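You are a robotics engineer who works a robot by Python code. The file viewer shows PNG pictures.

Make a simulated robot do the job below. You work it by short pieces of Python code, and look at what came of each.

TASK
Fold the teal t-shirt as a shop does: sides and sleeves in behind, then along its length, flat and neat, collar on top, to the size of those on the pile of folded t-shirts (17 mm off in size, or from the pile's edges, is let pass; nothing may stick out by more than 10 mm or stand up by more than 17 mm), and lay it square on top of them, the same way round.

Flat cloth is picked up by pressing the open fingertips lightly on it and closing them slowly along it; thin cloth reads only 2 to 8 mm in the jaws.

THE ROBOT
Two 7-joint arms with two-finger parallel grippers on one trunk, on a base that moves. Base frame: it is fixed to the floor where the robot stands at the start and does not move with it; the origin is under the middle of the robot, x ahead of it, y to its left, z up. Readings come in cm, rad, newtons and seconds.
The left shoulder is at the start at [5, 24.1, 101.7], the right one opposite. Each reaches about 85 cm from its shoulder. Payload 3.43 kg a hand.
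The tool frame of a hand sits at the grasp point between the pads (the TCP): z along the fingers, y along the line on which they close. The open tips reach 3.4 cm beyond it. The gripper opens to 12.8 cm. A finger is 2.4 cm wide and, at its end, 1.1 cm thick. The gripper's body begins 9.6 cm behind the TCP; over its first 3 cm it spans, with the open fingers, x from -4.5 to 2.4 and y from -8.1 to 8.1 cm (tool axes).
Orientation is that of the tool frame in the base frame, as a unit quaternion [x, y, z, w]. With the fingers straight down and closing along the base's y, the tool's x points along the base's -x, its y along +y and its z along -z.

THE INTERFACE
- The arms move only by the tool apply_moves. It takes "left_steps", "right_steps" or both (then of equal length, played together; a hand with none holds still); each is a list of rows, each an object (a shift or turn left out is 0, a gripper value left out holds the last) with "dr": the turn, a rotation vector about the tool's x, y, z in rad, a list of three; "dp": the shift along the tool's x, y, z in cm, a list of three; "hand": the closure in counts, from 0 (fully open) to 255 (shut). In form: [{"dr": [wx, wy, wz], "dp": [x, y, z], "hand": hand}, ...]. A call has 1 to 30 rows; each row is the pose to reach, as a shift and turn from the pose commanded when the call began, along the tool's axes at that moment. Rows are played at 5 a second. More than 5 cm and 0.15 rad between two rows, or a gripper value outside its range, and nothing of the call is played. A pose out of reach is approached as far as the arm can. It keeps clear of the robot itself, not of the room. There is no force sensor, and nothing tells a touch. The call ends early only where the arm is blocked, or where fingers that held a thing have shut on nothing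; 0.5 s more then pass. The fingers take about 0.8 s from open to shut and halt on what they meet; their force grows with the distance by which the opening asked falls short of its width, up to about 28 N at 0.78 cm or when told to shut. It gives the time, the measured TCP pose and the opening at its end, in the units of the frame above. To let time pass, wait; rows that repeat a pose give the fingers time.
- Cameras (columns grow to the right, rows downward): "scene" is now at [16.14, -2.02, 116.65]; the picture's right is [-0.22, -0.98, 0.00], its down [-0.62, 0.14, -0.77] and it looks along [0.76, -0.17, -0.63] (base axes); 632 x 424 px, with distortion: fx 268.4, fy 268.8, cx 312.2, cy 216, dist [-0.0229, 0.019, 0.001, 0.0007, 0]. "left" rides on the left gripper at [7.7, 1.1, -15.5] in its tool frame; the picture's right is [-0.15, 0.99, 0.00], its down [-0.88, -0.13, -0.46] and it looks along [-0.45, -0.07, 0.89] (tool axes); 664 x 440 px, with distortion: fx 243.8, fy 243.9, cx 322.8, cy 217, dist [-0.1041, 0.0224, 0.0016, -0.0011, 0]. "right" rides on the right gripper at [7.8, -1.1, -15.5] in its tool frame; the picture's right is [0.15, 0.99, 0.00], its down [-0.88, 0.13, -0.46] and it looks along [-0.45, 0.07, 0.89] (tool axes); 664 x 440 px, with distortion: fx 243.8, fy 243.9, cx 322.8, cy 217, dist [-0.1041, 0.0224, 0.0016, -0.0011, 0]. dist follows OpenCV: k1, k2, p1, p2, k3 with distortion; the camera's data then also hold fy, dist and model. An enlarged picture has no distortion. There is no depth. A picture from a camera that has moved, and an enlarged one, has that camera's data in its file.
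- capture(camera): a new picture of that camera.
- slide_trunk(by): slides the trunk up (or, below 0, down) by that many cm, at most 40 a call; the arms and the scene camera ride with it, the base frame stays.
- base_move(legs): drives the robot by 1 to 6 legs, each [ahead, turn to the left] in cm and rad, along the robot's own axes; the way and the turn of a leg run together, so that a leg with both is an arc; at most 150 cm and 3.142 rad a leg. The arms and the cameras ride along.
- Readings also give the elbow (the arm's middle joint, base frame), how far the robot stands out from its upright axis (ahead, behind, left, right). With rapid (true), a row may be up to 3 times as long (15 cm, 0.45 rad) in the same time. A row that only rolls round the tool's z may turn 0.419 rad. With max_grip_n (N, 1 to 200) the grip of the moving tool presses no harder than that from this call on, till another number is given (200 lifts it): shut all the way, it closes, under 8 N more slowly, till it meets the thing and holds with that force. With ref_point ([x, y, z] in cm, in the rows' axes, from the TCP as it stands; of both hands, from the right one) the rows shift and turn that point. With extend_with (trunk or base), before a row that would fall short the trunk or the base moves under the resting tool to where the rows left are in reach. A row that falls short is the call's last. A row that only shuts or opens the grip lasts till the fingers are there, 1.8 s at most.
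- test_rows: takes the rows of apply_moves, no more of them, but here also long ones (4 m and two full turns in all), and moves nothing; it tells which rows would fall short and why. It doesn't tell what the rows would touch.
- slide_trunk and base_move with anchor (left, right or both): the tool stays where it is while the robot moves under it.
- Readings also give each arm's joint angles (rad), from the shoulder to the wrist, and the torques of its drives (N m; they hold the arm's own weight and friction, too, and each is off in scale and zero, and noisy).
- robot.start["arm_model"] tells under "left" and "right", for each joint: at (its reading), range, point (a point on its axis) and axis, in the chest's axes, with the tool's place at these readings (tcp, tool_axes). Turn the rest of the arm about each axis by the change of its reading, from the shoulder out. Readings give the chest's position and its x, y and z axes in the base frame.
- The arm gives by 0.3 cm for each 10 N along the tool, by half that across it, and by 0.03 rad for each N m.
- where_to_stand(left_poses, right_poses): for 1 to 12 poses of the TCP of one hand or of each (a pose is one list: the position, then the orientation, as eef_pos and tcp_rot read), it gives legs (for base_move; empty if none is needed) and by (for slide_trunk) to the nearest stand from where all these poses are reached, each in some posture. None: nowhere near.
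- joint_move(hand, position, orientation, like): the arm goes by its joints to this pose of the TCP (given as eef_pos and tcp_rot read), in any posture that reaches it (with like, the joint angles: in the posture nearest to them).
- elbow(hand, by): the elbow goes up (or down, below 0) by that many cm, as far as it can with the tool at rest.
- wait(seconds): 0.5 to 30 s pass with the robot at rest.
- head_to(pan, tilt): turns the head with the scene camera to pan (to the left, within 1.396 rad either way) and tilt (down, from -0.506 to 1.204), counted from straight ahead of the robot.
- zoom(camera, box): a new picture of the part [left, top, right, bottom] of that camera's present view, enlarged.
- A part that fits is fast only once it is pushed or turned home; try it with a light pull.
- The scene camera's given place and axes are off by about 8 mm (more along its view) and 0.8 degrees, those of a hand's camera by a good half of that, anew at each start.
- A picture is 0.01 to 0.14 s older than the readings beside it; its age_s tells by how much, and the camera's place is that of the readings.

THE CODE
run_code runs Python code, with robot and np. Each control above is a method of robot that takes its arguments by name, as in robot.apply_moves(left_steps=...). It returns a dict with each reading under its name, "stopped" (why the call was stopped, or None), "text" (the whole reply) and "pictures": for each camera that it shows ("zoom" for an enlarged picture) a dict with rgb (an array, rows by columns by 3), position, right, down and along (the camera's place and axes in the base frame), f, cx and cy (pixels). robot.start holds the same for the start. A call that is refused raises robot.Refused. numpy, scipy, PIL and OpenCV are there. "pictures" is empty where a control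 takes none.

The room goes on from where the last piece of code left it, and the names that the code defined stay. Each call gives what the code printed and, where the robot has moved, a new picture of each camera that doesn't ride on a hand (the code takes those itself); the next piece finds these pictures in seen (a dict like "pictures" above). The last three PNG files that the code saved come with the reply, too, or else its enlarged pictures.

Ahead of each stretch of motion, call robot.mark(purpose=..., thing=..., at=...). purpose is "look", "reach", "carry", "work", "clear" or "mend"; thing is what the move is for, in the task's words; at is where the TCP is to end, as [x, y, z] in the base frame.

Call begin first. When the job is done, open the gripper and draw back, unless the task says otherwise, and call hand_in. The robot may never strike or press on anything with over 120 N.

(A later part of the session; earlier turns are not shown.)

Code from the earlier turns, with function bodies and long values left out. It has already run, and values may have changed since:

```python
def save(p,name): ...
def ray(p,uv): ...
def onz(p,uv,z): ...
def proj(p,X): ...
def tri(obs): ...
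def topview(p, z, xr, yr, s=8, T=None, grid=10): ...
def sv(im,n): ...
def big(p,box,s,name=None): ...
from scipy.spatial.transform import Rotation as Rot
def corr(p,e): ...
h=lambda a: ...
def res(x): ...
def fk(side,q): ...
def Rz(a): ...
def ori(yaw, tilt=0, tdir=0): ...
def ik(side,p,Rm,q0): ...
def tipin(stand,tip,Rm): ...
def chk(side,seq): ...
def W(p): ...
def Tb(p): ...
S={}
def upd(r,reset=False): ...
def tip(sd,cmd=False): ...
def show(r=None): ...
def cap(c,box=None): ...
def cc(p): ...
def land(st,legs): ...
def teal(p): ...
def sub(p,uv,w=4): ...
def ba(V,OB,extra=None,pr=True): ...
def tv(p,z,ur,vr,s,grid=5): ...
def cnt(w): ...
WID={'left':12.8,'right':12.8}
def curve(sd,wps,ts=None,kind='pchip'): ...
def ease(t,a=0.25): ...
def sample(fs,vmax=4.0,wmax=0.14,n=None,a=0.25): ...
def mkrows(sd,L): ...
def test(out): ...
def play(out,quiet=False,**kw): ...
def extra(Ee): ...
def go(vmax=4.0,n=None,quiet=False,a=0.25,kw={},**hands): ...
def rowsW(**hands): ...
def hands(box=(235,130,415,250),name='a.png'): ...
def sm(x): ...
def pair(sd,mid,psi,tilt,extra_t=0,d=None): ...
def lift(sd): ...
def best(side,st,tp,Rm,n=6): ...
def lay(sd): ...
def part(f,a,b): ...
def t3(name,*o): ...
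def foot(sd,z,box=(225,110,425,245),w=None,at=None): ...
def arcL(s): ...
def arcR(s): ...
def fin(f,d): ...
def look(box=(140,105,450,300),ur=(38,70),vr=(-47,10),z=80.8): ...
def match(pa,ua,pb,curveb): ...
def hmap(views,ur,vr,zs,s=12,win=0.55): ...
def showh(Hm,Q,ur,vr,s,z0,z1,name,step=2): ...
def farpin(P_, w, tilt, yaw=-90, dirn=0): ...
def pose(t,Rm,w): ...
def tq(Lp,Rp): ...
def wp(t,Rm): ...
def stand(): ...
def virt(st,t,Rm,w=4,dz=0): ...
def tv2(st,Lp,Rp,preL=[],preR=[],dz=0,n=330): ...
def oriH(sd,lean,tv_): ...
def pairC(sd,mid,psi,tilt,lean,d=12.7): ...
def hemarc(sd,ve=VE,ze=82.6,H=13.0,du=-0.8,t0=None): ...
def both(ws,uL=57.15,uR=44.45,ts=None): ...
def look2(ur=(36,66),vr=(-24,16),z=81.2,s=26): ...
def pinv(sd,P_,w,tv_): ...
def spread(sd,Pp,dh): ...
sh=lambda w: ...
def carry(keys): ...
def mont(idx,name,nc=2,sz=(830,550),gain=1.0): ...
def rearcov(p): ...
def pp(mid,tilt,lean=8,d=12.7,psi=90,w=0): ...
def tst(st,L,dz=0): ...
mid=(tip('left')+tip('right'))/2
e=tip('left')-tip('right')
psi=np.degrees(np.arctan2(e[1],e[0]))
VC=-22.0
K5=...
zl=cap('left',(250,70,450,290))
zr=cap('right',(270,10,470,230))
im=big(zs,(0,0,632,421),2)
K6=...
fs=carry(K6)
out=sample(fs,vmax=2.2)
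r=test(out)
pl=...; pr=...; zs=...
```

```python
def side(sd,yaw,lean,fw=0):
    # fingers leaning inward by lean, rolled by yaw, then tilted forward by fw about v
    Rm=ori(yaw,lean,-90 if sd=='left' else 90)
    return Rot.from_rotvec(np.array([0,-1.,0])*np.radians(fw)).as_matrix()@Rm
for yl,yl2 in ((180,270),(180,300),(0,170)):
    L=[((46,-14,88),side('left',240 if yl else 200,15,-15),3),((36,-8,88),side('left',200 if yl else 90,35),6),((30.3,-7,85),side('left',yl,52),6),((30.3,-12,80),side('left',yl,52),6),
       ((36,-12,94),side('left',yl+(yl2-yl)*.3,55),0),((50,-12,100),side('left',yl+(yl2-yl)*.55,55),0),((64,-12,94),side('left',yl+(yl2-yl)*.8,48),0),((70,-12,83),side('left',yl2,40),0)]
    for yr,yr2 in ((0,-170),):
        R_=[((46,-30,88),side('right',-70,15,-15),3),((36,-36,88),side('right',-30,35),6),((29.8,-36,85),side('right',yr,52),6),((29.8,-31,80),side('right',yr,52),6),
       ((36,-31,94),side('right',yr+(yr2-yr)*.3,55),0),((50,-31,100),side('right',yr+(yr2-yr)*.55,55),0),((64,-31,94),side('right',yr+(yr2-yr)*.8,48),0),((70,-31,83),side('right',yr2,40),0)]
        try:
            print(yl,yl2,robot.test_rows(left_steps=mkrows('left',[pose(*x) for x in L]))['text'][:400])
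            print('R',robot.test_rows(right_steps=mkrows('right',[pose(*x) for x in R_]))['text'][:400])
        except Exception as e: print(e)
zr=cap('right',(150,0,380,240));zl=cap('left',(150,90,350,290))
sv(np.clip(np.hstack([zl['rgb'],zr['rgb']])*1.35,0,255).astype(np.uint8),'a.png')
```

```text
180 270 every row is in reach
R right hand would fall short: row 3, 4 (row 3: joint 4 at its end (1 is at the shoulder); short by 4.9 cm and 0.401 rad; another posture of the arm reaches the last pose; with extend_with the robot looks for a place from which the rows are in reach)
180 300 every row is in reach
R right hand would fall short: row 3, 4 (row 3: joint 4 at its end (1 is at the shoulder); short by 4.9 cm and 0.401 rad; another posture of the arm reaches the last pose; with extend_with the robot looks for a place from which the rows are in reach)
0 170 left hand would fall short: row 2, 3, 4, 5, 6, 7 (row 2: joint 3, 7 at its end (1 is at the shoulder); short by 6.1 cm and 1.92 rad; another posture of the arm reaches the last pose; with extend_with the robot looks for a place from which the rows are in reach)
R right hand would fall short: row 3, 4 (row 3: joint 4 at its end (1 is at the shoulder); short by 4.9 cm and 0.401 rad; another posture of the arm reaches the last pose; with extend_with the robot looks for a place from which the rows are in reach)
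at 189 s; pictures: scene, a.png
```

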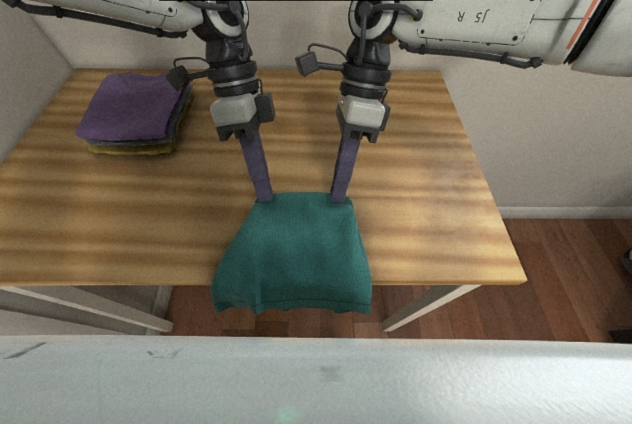

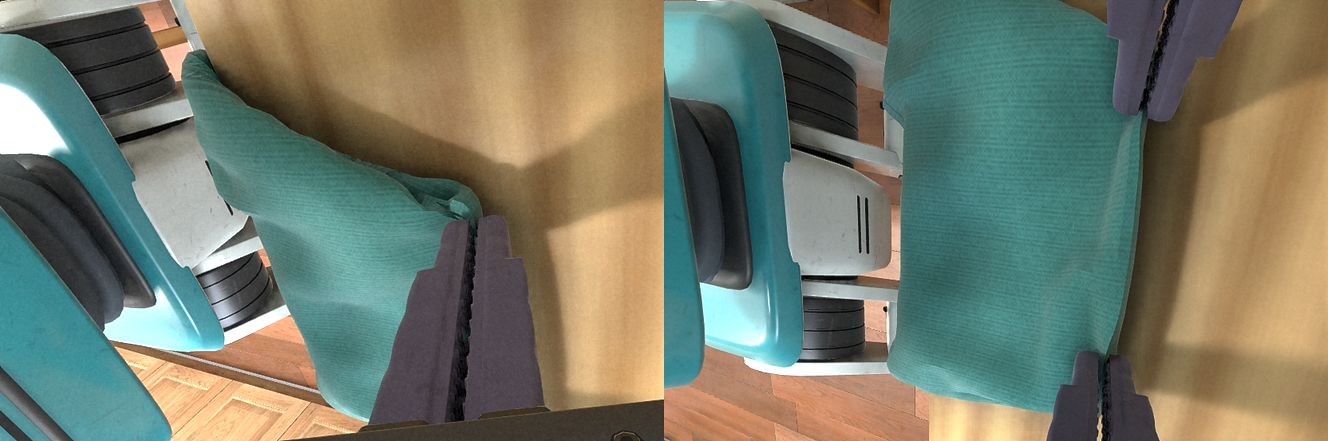

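```python
for yr,yr2,fw,ym in ((-180,-300,0,-160),(-180,-280,0,-160),(-180,-330,0,-160),(0,-170,-12,-30),(-15,-170,-10,-40)):
    R_=[((46,-30,88),side('right',(-90+ym)/2,15,-15),3),((36,-36,88),side('right',ym,35,fw),6),((29.8,-36,85),side('right',yr,52,fw),6),((29.8,-31,80),side('right',yr,52,fw),6),
       ((36,-31,94),side('right',yr+(yr2-yr)*.3,55),0),((50,-31,100),side('right',yr+(yr2-yr)*.55,55),0),((64,-31,94),side('right',yr+(yr2-yr)*.8,48),0),((70,-31,83),side('right',yr2,40),0)]
    print(yr,yr2,fw,robot.test_rows(right_steps=mkrows('right',[pose(*x) for x in R_]))['text'][:300])
for yl,yl2 in ((180,330),(180,350)):
    L=[((46,-14,88),side('left',240,15,-15),3),((36,-8,88),side('left',200,35),6),((30.3,-7,85),side('left',yl,52),6),((30.3,-12,80),side('left',yl,52),6),
       ((36,-12,94),side('left',yl+(yl2-yl)*.3,55),0),((50,-12,100),side('left',yl+(yl2-yl)*.55,55),0),((64,-12,94),side('left',yl+(yl2-yl)*.8,48),0),((70,-12,83),side('left',yl2,40),0)]
    print(yl,yl2,robot.test_rows(left_steps=mkrows('left',[pose(*x) for x in L]))['text'][:300])
```

```text
-180 -300 0 right hand would fall short: row 3, 8 (row 3: joint 4 at its end (1 is at the shoulder); short by 1.9 cm and 0.105 rad; another posture of the arm reaches the last pose; with extend_with the robot looks for a place from which the rows are in reach)
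-180 -280 0 right hand would fall short: row 3 (row 3: joint 4 at its end (1 is at the shoulder); short by 1.9 cm and 0.105 rad; another posture of the arm reaches the last pose; with extend_with the robot looks for a place from which the rows are in reach)
-180 -330 0 right hand would fall short: row 3, 7, 8 (row 3: joint 4 at its end (1 is at the shoulder); short by 1.9 cm and 0.105 rad; another posture of the arm reaches the last pose; with extend_with the robot looks for a place from which the rows are in reach)
0 -170 -12 every row is in reach
-15 -170 -10 every row is in reach
180 330 every row is in reach
180 350 every row is in reach
at 190 s; pictures: scene
```

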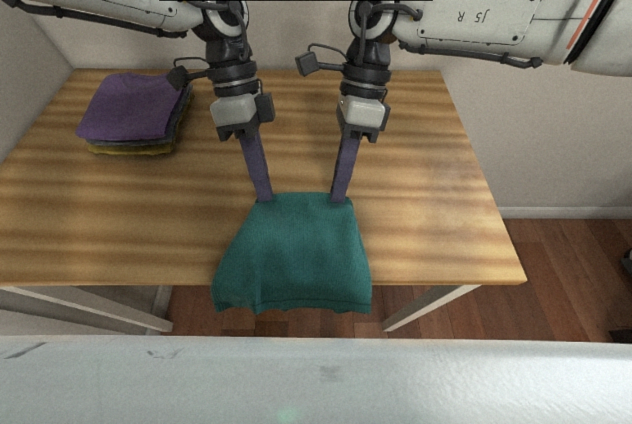

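```python
robot.mark(purpose='mend',thing='teal t-shirt',at=list(W((30.3,-3.5,86))))
tl=tip('left',1);tr=tip('right',1)
play(rowsW(left=[(tl,None,2.4)],right=[(tr,None,2.4)]),quiet=True)
fl=curve('left',[(tl+[0.8,0.2,3.2],None,2.4),((45,-11,88.5),side('left',240,18,-15),4),((35.5,-6,87.5),side('left',198,38,-4),6),((30.3,-5.2,84.2),side('left',180,50),6)],ts=[0.15,0.42,0.75,1])
fr=curve('right',[(tr+[0.8,-0.2,3.2],None,2.4),((45,-32,88.5),side('right',-62,18,-18),4),((35.5,-36,87.5),side('right',-20,38,-14),6),((29.7,-36.3,84.2),side('right',0,50,-12),6)],ts=[0.15,0.42,0.75,1])
out=sample({'left':fl,'right':fr},vmax=3.5);r=test(out)
if 'every row' in r['text']:
    play(out)
    zl=cap('left',(190,60,450,250));zr=cap('right',(190,60,450,250))
    sv(np.clip(np.hstack([zl['rgb'],zr['rgb']])*1.25,0,255).astype(np.uint8),'a.png')
    zs=cap('scene',(180,170,420,330));big(zs,(0,0,632,421),2,'c.png');sv(tv(zs,81,(26,56),(-40,-2),30),'b.png')
```

```text
TEST 27 rows: every row is in reach
t 196.7 stopped None stand [  7.65 -23.03] -0.4 chest z 110.9 out [33.0, 28.0, 61.0, 61.0]
  left tip [30.3  -5.21 84.17] cmd [30.3 -5.2 84.2] w 5.83 elb [  5.7   31.22 108.5 ] q [ 1.76  1.86 -2.15  2.44 -1.06  0.96  0.27] tq [ 1.27 -1.02  4.75  1.95  0.64 -0.22 -0.07]
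  right tip [ 29.73 -36.27  84.15] cmd [ 29.7 -36.3  84.2] w 6.11 elb [ 14.08 -78.21 110.  ] q [ 1.19  1.56 -1.62  2.42 -1.    0.84 -2.62] tq [ 3.89  1.13  4.35  1.57  0.72 -0.02  0.06]
at 197 s; pictures: scene, a.png, c.png, b.png
```

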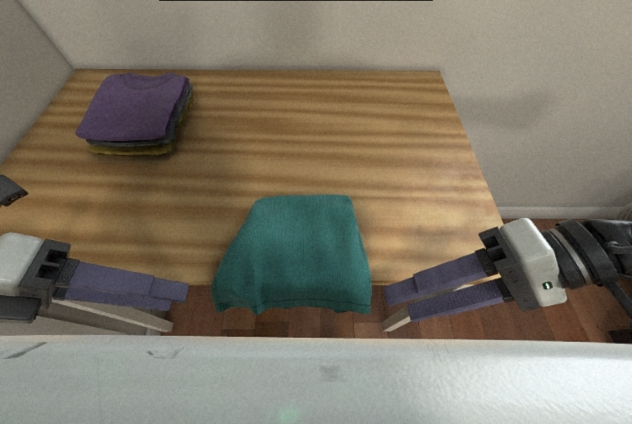

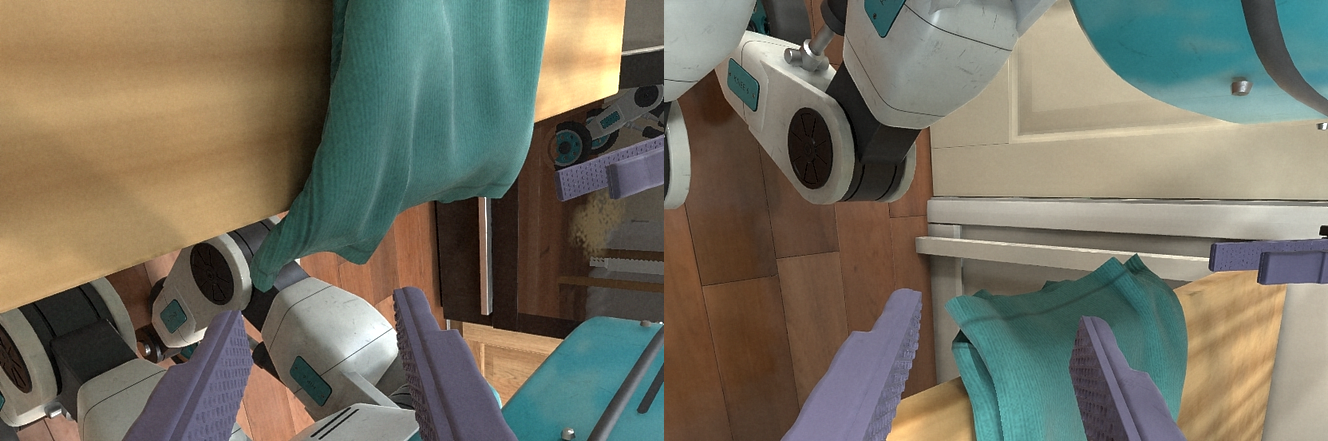

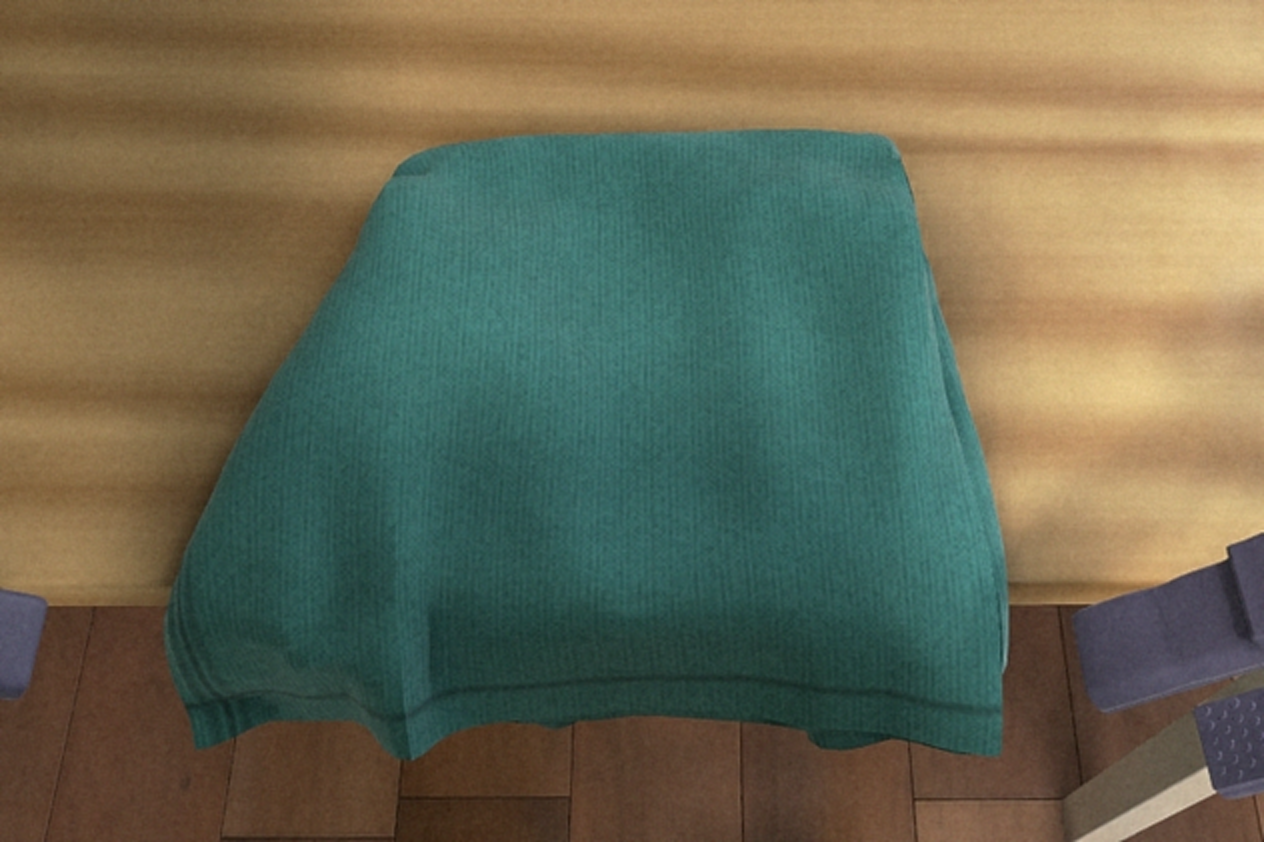

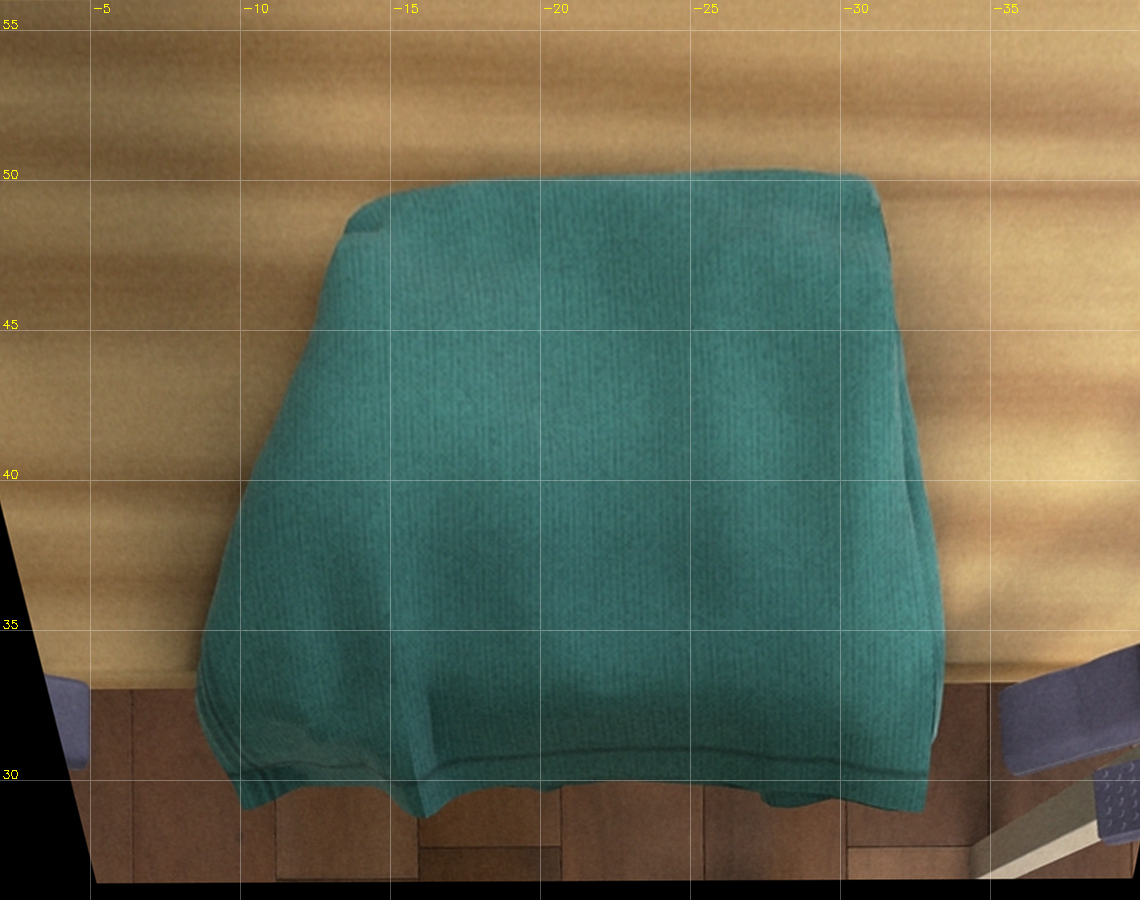

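```python
for nm,a,b in [('hemR',(zr,(946-664,301)),(1002,753)),('shR',(zr,(953-664,344)),(1005,672)),('hemL',(zl,(258,288)),(198,748)),('ridge',(zl,(364,263)),(410,759)),('ridge2',(zr,(1116-664,258)),(410,759)),('hemR2',(zl,(503,197)),(1002,753))]:
    X,e=tri([(cc(a[0]),a[1]),(cc(zs),h(b))]);print(nm,Tb(X),e)
X,e=tri([(cc(zl),(503,197)),(cc(zr),(946-664,301))]);print('hemR LR',Tb(X),e)
X,e=tri([(cc(zl),(364,263)),(cc(zr),(1116-664,258))]);print('ridge LR',Tb(X),e)
z2=cap('right',(280,150,380,230));z1=cap('left',(250,120,380,220))
sv(np.clip(np.hstack([z1['rgb'],z2['rgb']])*1.3,0,255).astype(np.uint8),'a.png')
for sd in('left','right'):
    for sg in(-1,1):
        q=tip(sd)+S[sd][1][:,1]*sg*3.0;print(sd,sg,q.round(1),(proj(cc(zs),[W(q)])[0]*2).round())
```

```text
hemR [ 29.67 -33.41  78.31] [0.16, 0.16]
shR [ 31.84 -33.62  78.9 ] [0.07, 0.07]
hemL [29.88 -8.67 76.49] [0.02, 0.02]
ridge [ 29.24 -15.61  78.2 ] [0.03, 0.03]
ridge2 [ 29.39 -15.68  78.46] [0.17, 0.17]
hemR2 [ 29.28 -33.22  78.9 ] [0.12, 0.12]
hemR LR [ 29.4  -33.69  78.68] [0.34, 0.34]
ridge LR [ 29.45 -15.39  78.37] [0.15, 0.15]
left -1 [30.3 -3.3 81.9] [-49. 693.]
left 1 [30.3 -7.1 86.5] [ 22. 653.]
right -1 [ 29.2 -38.2  81.9] [1201.  739.]
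right 1 [ 30.2 -34.3  86.4] [1098.  663.]
at 197 s; pictures: a.png
```

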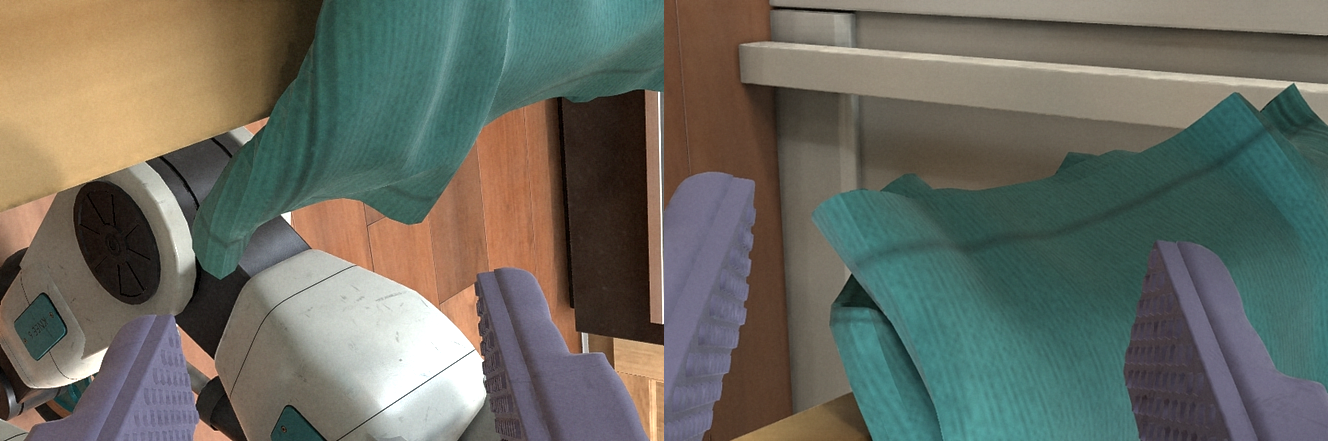

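```python
robot.mark(purpose='mend',thing='teal t-shirt',at=list(W((30,-8.5,81))))
RL=side('left',180,50);RR=side('right',0,50,-12)
fl=curve('left',[((30.2,-7.2,80.3),RL,6),((30.2,-10.9,77.5),RL,6)])
fr=curve('right',[((29.6,-34.4,81.5),RR,6),((29.5,-31.3,79.0),RR,6)])
out=sample({'left':fl,'right':fr},vmax=3.0)
o2=rowsW(left=[((30.0,-11.0,78.2),RL,4),((29.9,-11.1,78.9),RL,2),((29.8,-11.1,79.3),RL,0),((29.8,-11.1,79.3),RL,0)],right=[((29.5,-31.3,79.4),RR,4),((29.4,-31.3,79.8),RR,2),((29.4,-31.3,80.0),RR,0),((29.4,-31.3,80.0),RR,0)])
r=test({sd:out[sd]+o2[sd] for sd in out})
if 'every row' in r['text']:
    play(out,quiet=True);play(o2)
    zl=cap('left',(230,110,420,250));zr=cap('right',(230,110,420,250))
    sv(np.clip(np.hstack([zl['rgb'],zr['rgb']])*1.25,0,255).astype(np.uint8),'a.png')
    zs=cap('scene',(180,170,420,330));big(zs,(0,0,632,421),2,'c.png')
```

```text
TEST 9 rows: every row is in reach
t 199.2 stopped None stand [  7.65 -23.03] -0.4 chest z 110.89 out [32.0, 28.0, 61.0, 60.0]
  left tip [ 29.81 -11.06  79.32] cmd [ 29.8 -11.1  79.3] w 0.25 elb [ 14.35  31.94 109.6 ] q [ 1.52  1.56 -2.21  2.46 -1.25  0.54  0.39] tq [ 3.75  0.76  4.26  3.12  0.43 -0.36 -0.02]
  right tip [ 29.43 -31.28  80.01] cmd [ 29.4 -31.3  80. ] w 0.34 elb [ 19.65 -77.07 106.8 ] q [ 1.11  1.35 -1.7   2.41 -1.28  0.64 -2.41] tq [ 4.7   1.24  3.96  2.6   0.58 -0.32 -0.03]
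at 200 s; pictures: scene, a.png, c.png
```

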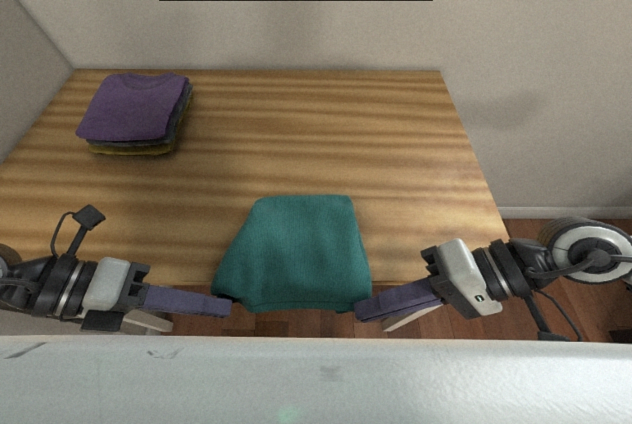

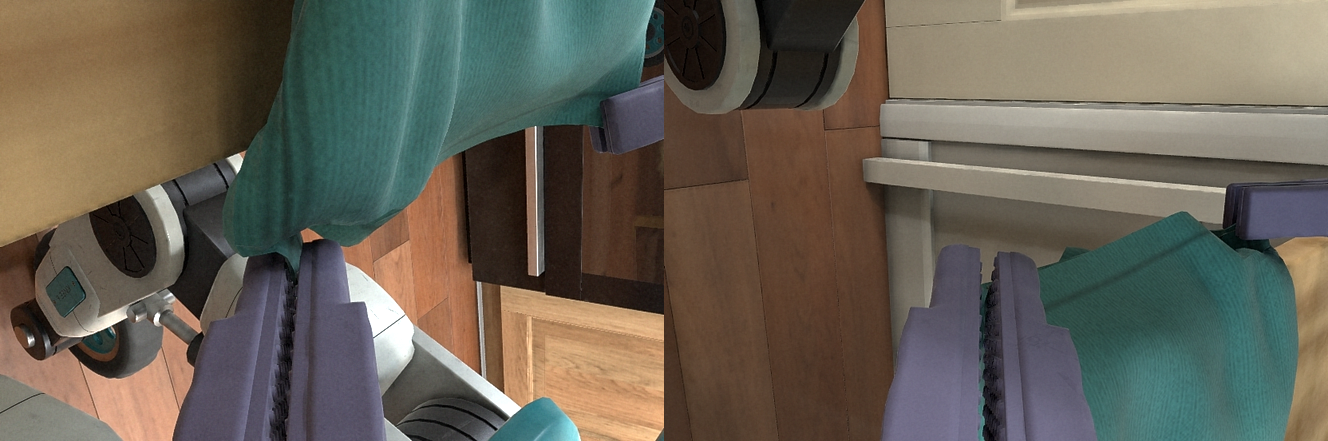

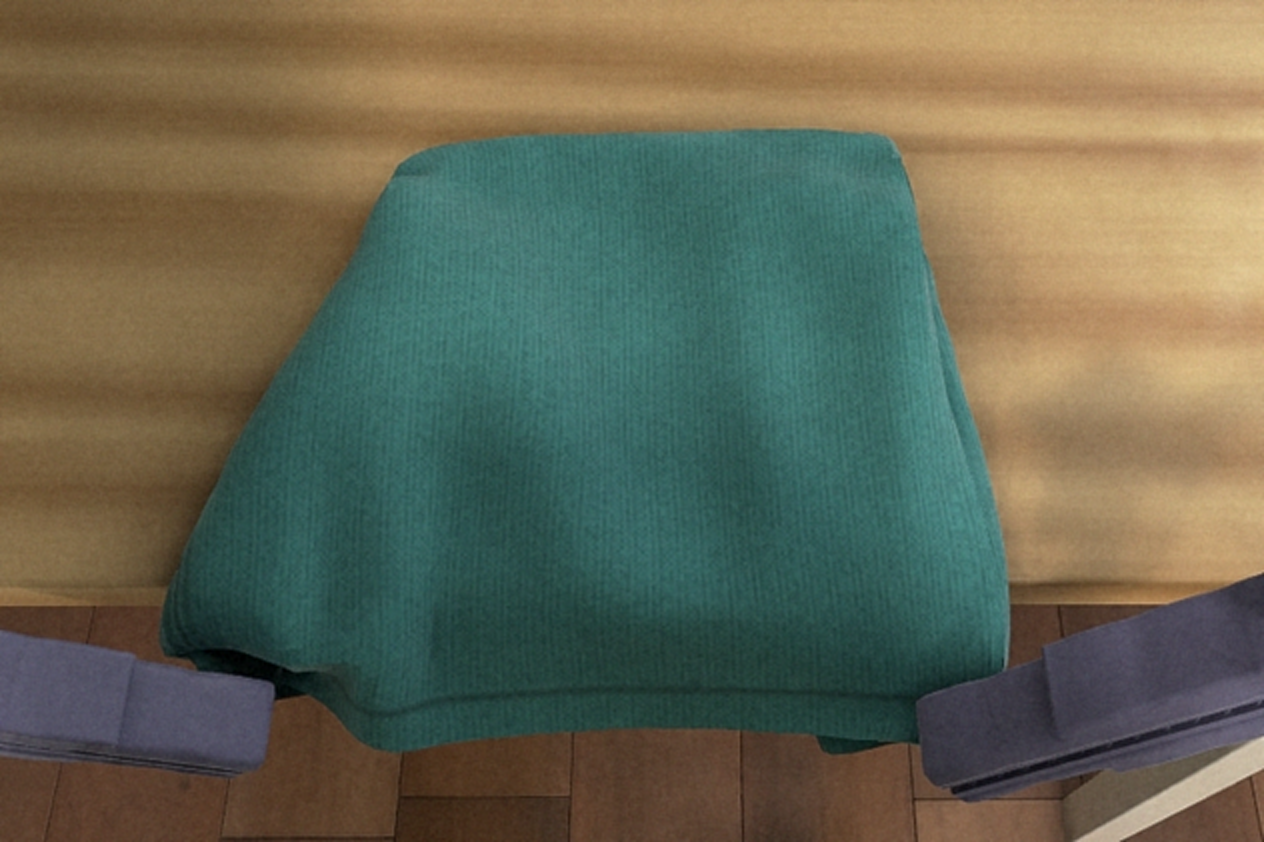

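```python
robot.mark(purpose='mend',thing='teal t-shirt',at=list(W((69,-21,86))))
r=robot.elbow(hand='left',by=11);upd(r);show()
tl=tip('left',1);tr=tip('right',1)
def flip(sd,t0,ue=69.8,ze=83,H=16.5,ve=None):
    ve=t0[1] if ve is None else ve
    def f(s):
        th=np.pi*s;k=(1-np.cos(th))/2*0.85+0.15*s
        t=np.array([t0[0]+(ue-t0[0])*k,t0[1]+(ve-t0[1])*s,t0[2]+(ze-t0[2])*k+H*np.sin(th)])
        ln=50+4*np.sin(th)-15*s*s
        return t,(side(sd,180+160*s,ln) if sd=='left' else side(sd,-172*s,ln,-12*(1-s))),0
    return f
fs={'left':flip('left',tl,ve=-10.5),'right':flip('right',tr,ve=-31.3)}
out=sample(fs,vmax=3.2,wmax=0.145);r=test(out)
if 'every row' in r['text']:
    o1=sample({sd:part(fs[sd],0,0.45) for sd in fs},vmax=3.2,wmax=0.145,a=0.15);play(o1)
    zs=cap('scene',(150,60,470,330));big(zs,(0,0,632,421),2,'c.png')
```

```text
t 200.1 stopped None stand [  7.65 -23.03] -0.4 chest z 110.89 out [32.0, 28.0, 61.0, 60.0]
  left tip [ 29.79 -11.07  79.31] cmd [ 29.8 -11.1  79.3] w 0.25 elb [ 14.35  31.94 109.6 ] q [ 1.52  1.56 -2.21  2.46 -1.25  0.54  0.39] tq [ 2.97  0.03  4.06  3.05  0.34 -0.39  0.03]
  right tip [ 29.42 -31.27  79.99] cmd [ 29.4 -31.3  80. ] w 0.34 elb [ 19.65 -77.07 106.7 ] q [ 1.11  1.35 -1.7   2.41 -1.28  0.64 -2.41] tq [ 5.06  1.13  3.98  2.97  0.48 -0.32  0.04]
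TEST 27 rows: every row is in reach
t 203.0 stopped None stand [  7.65 -23.03] -0.4 chest z 110.93 out [47.0, 28.0, 59.0, 57.0]
  left tip [ 46.8  -10.87  97.16] cmd [ 46.84 -10.83  97.17] w 0.22 elb [ 23.91  29.66 113.6 ] q [ 1.84  1.25 -1.77  2.03 -0.76  1.    1.82] tq [ 8.08 -1.34  6.6  -0.37  0.51 -0.57 -0.03]
  right tip [ 46.62 -31.29  97.58] cmd [ 46.61 -31.3   97.57] w 0.34 elb [ 27.87 -74.01 112.1 ] q [ 1.64  1.1  -1.54  1.98 -0.81  1.04 -1.03] tq [ 9.96 -1.99  6.9  -0.89  0.72 -0.32 -0.03]
at 203 s; pictures: scene, c.png
```

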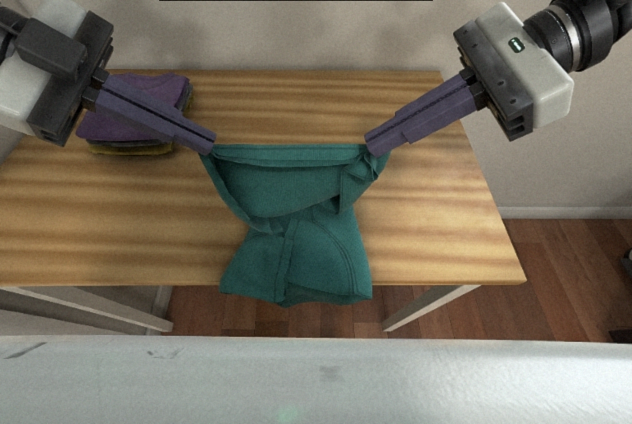

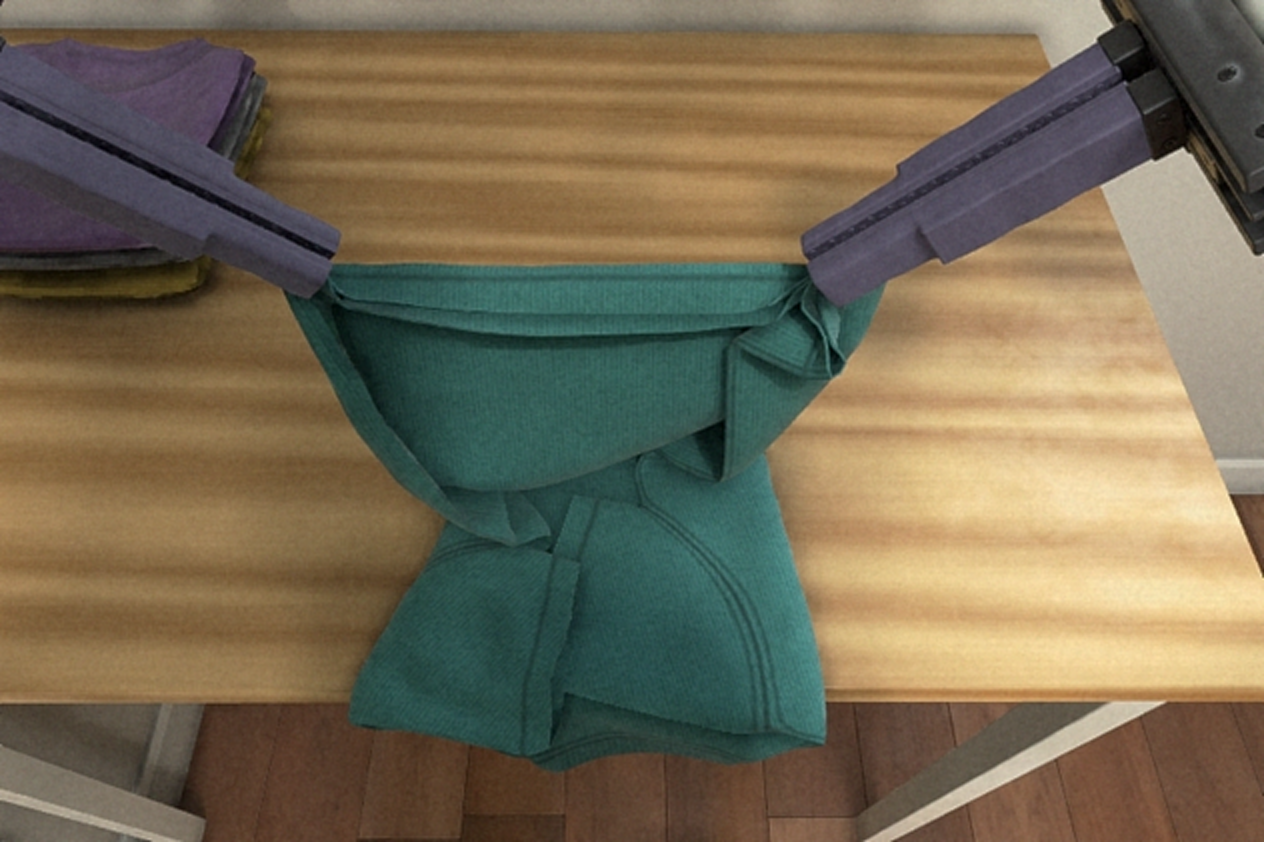

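```python
o1=sample({sd:part(fs[sd],0.45,1) for sd in fs},vmax=3.2,wmax=0.145,a=0.2);play(o1)
zs=cap('scene',(170,80,450,330));big(zs,(0,0,632,421),2,'c.png');sv(tv(zs,80.6,(26,78),(-42,-2),24),'b.png')
zl=cap('left');zr=cap('right');sv(np.hstack([zl['rgb'],zr['rgb']]),'a.png')
```

```text
t 206.7 stopped None stand [  7.65 -23.03] -0.4 chest z 110.84 out [72.0, 28.0, 42.0, 40.0]
  left tip [ 69.78 -10.54  82.99] cmd [ 69.8 -10.5  83. ] w 0.22 elb [ 41.41  12.15 112.2 ] q [ 1.65  0.43 -2.05  0.8  -0.56  1.18  2.89] tq [16.28  0.22  5.16 -1.7   0.55 -0.06 -0.03]
  right tip [ 69.84 -31.3   82.99] cmd [ 69.8 -31.3  83. ] w 0.34 elb [ 41.84 -56.44 110.6 ] q [ 1.58  0.36 -1.87  0.79 -0.75  1.18  0.08] tq [16.66 -1.17  4.77 -1.01  0.59 -0.08 -0.01]
at 207 s; pictures: scene, c.png, b.png, a.png
```

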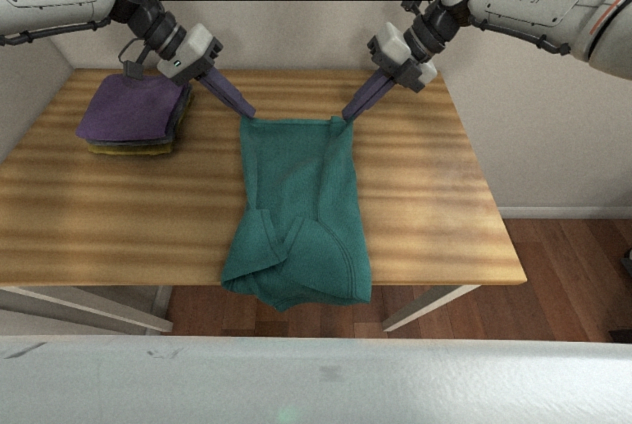

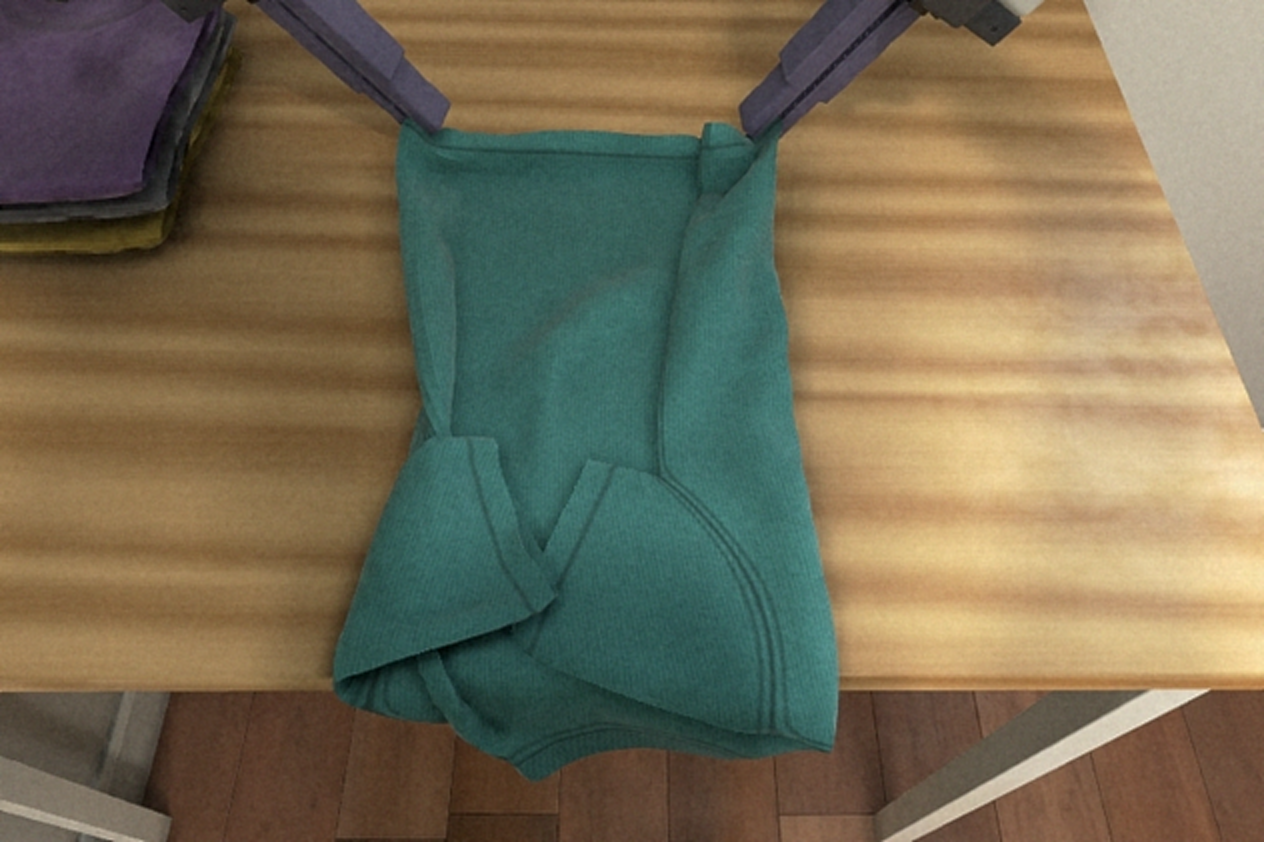

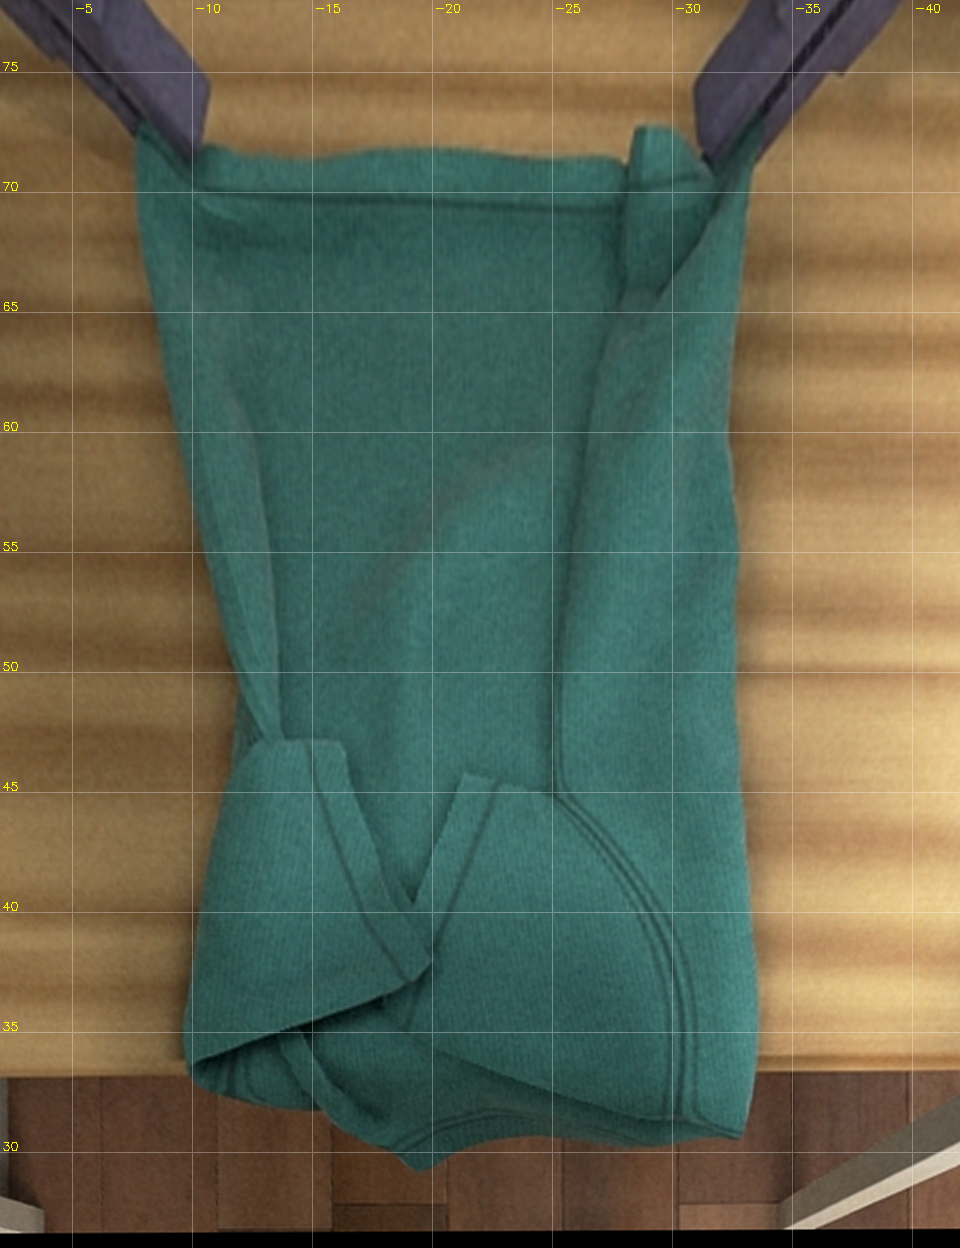

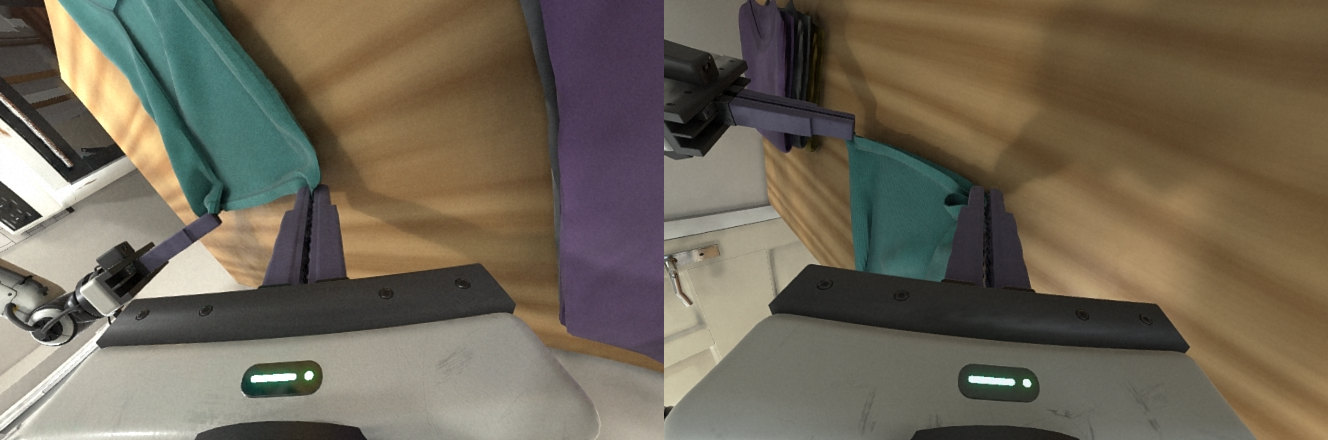

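```python
robot.mark(purpose='mend',thing='teal t-shirt',at=list(W((43.8,-24,89))))
Rr0=side('right',-176,40);Rl0=S['cleft'][1]
o1=sample({'right':curve('right',[((70.2,-31.9,81.7),Rr0,0)]),'left':curve('left',[((70.0,-9.4,82.8),Rl0,0)])},n=3)
o2=rowsW(right=[((70.2,-31.9,81.7),Rr0,1.9)],left=[((70.0,-9.4,82.8),Rl0,0)])
play(o1,quiet=True);play(o2,quiet=True)
Rc=ori(-158,38,112)
fr=curve('right',[((70.5,-34.6,83.4),Rr0,1.9),((66,-35,88.5),side('right',-172,38),3),((52,-27,90),ori(-163,38,105),4.5),((43.6,-22,86.2),Rc,4.5)],ts=[0.15,0.35,0.72,1])
out=sample({'right':fr},vmax=3.5);r=test(out)
if 'every row' in r['text']:
    play(out)
    zs=cap('scene',(170,80,450,330));sv(tv(zs,80.6,(26,78),(-42,-2),24),'b.png')
    zr=cap('right',(170,60,470,260));big(zr,(0,0,664,441),2,'a.png')
    zs2=cap('scene',(200,190,380,320));big(zs2,(0,0,632,421),2,'c.png')
```

```text
TEST 19 rows: every row is in reach
t 213.3 stopped None stand [  7.65 -23.03] -0.4 chest z 110.97 out [68.0, 28.0, 42.0, 47.0]
  left tip [69.98 -9.46 82.82] cmd [70.  -9.4 82.8] w 0.25 elb [ 41.42  11.93 111.9 ] q [ 1.63  0.42 -2.05  0.75 -0.56  1.21  2.86] tq [16.72 -0.14  4.86 -1.88  0.53 -0.08  0.04]
  right tip [ 43.58 -21.96  86.18] cmd [ 43.6 -22.   86.2] w 4.34 elb [ 37.94 -63.7  116.4 ] q [ 1.8   0.61 -1.97  1.89 -0.88  0.83  0.53] tq [11.23 -2.05  6.32 -0.6   0.35 -0.34  0.  ]
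at 213 s; pictures: scene, b.png, a.png, c.png
```

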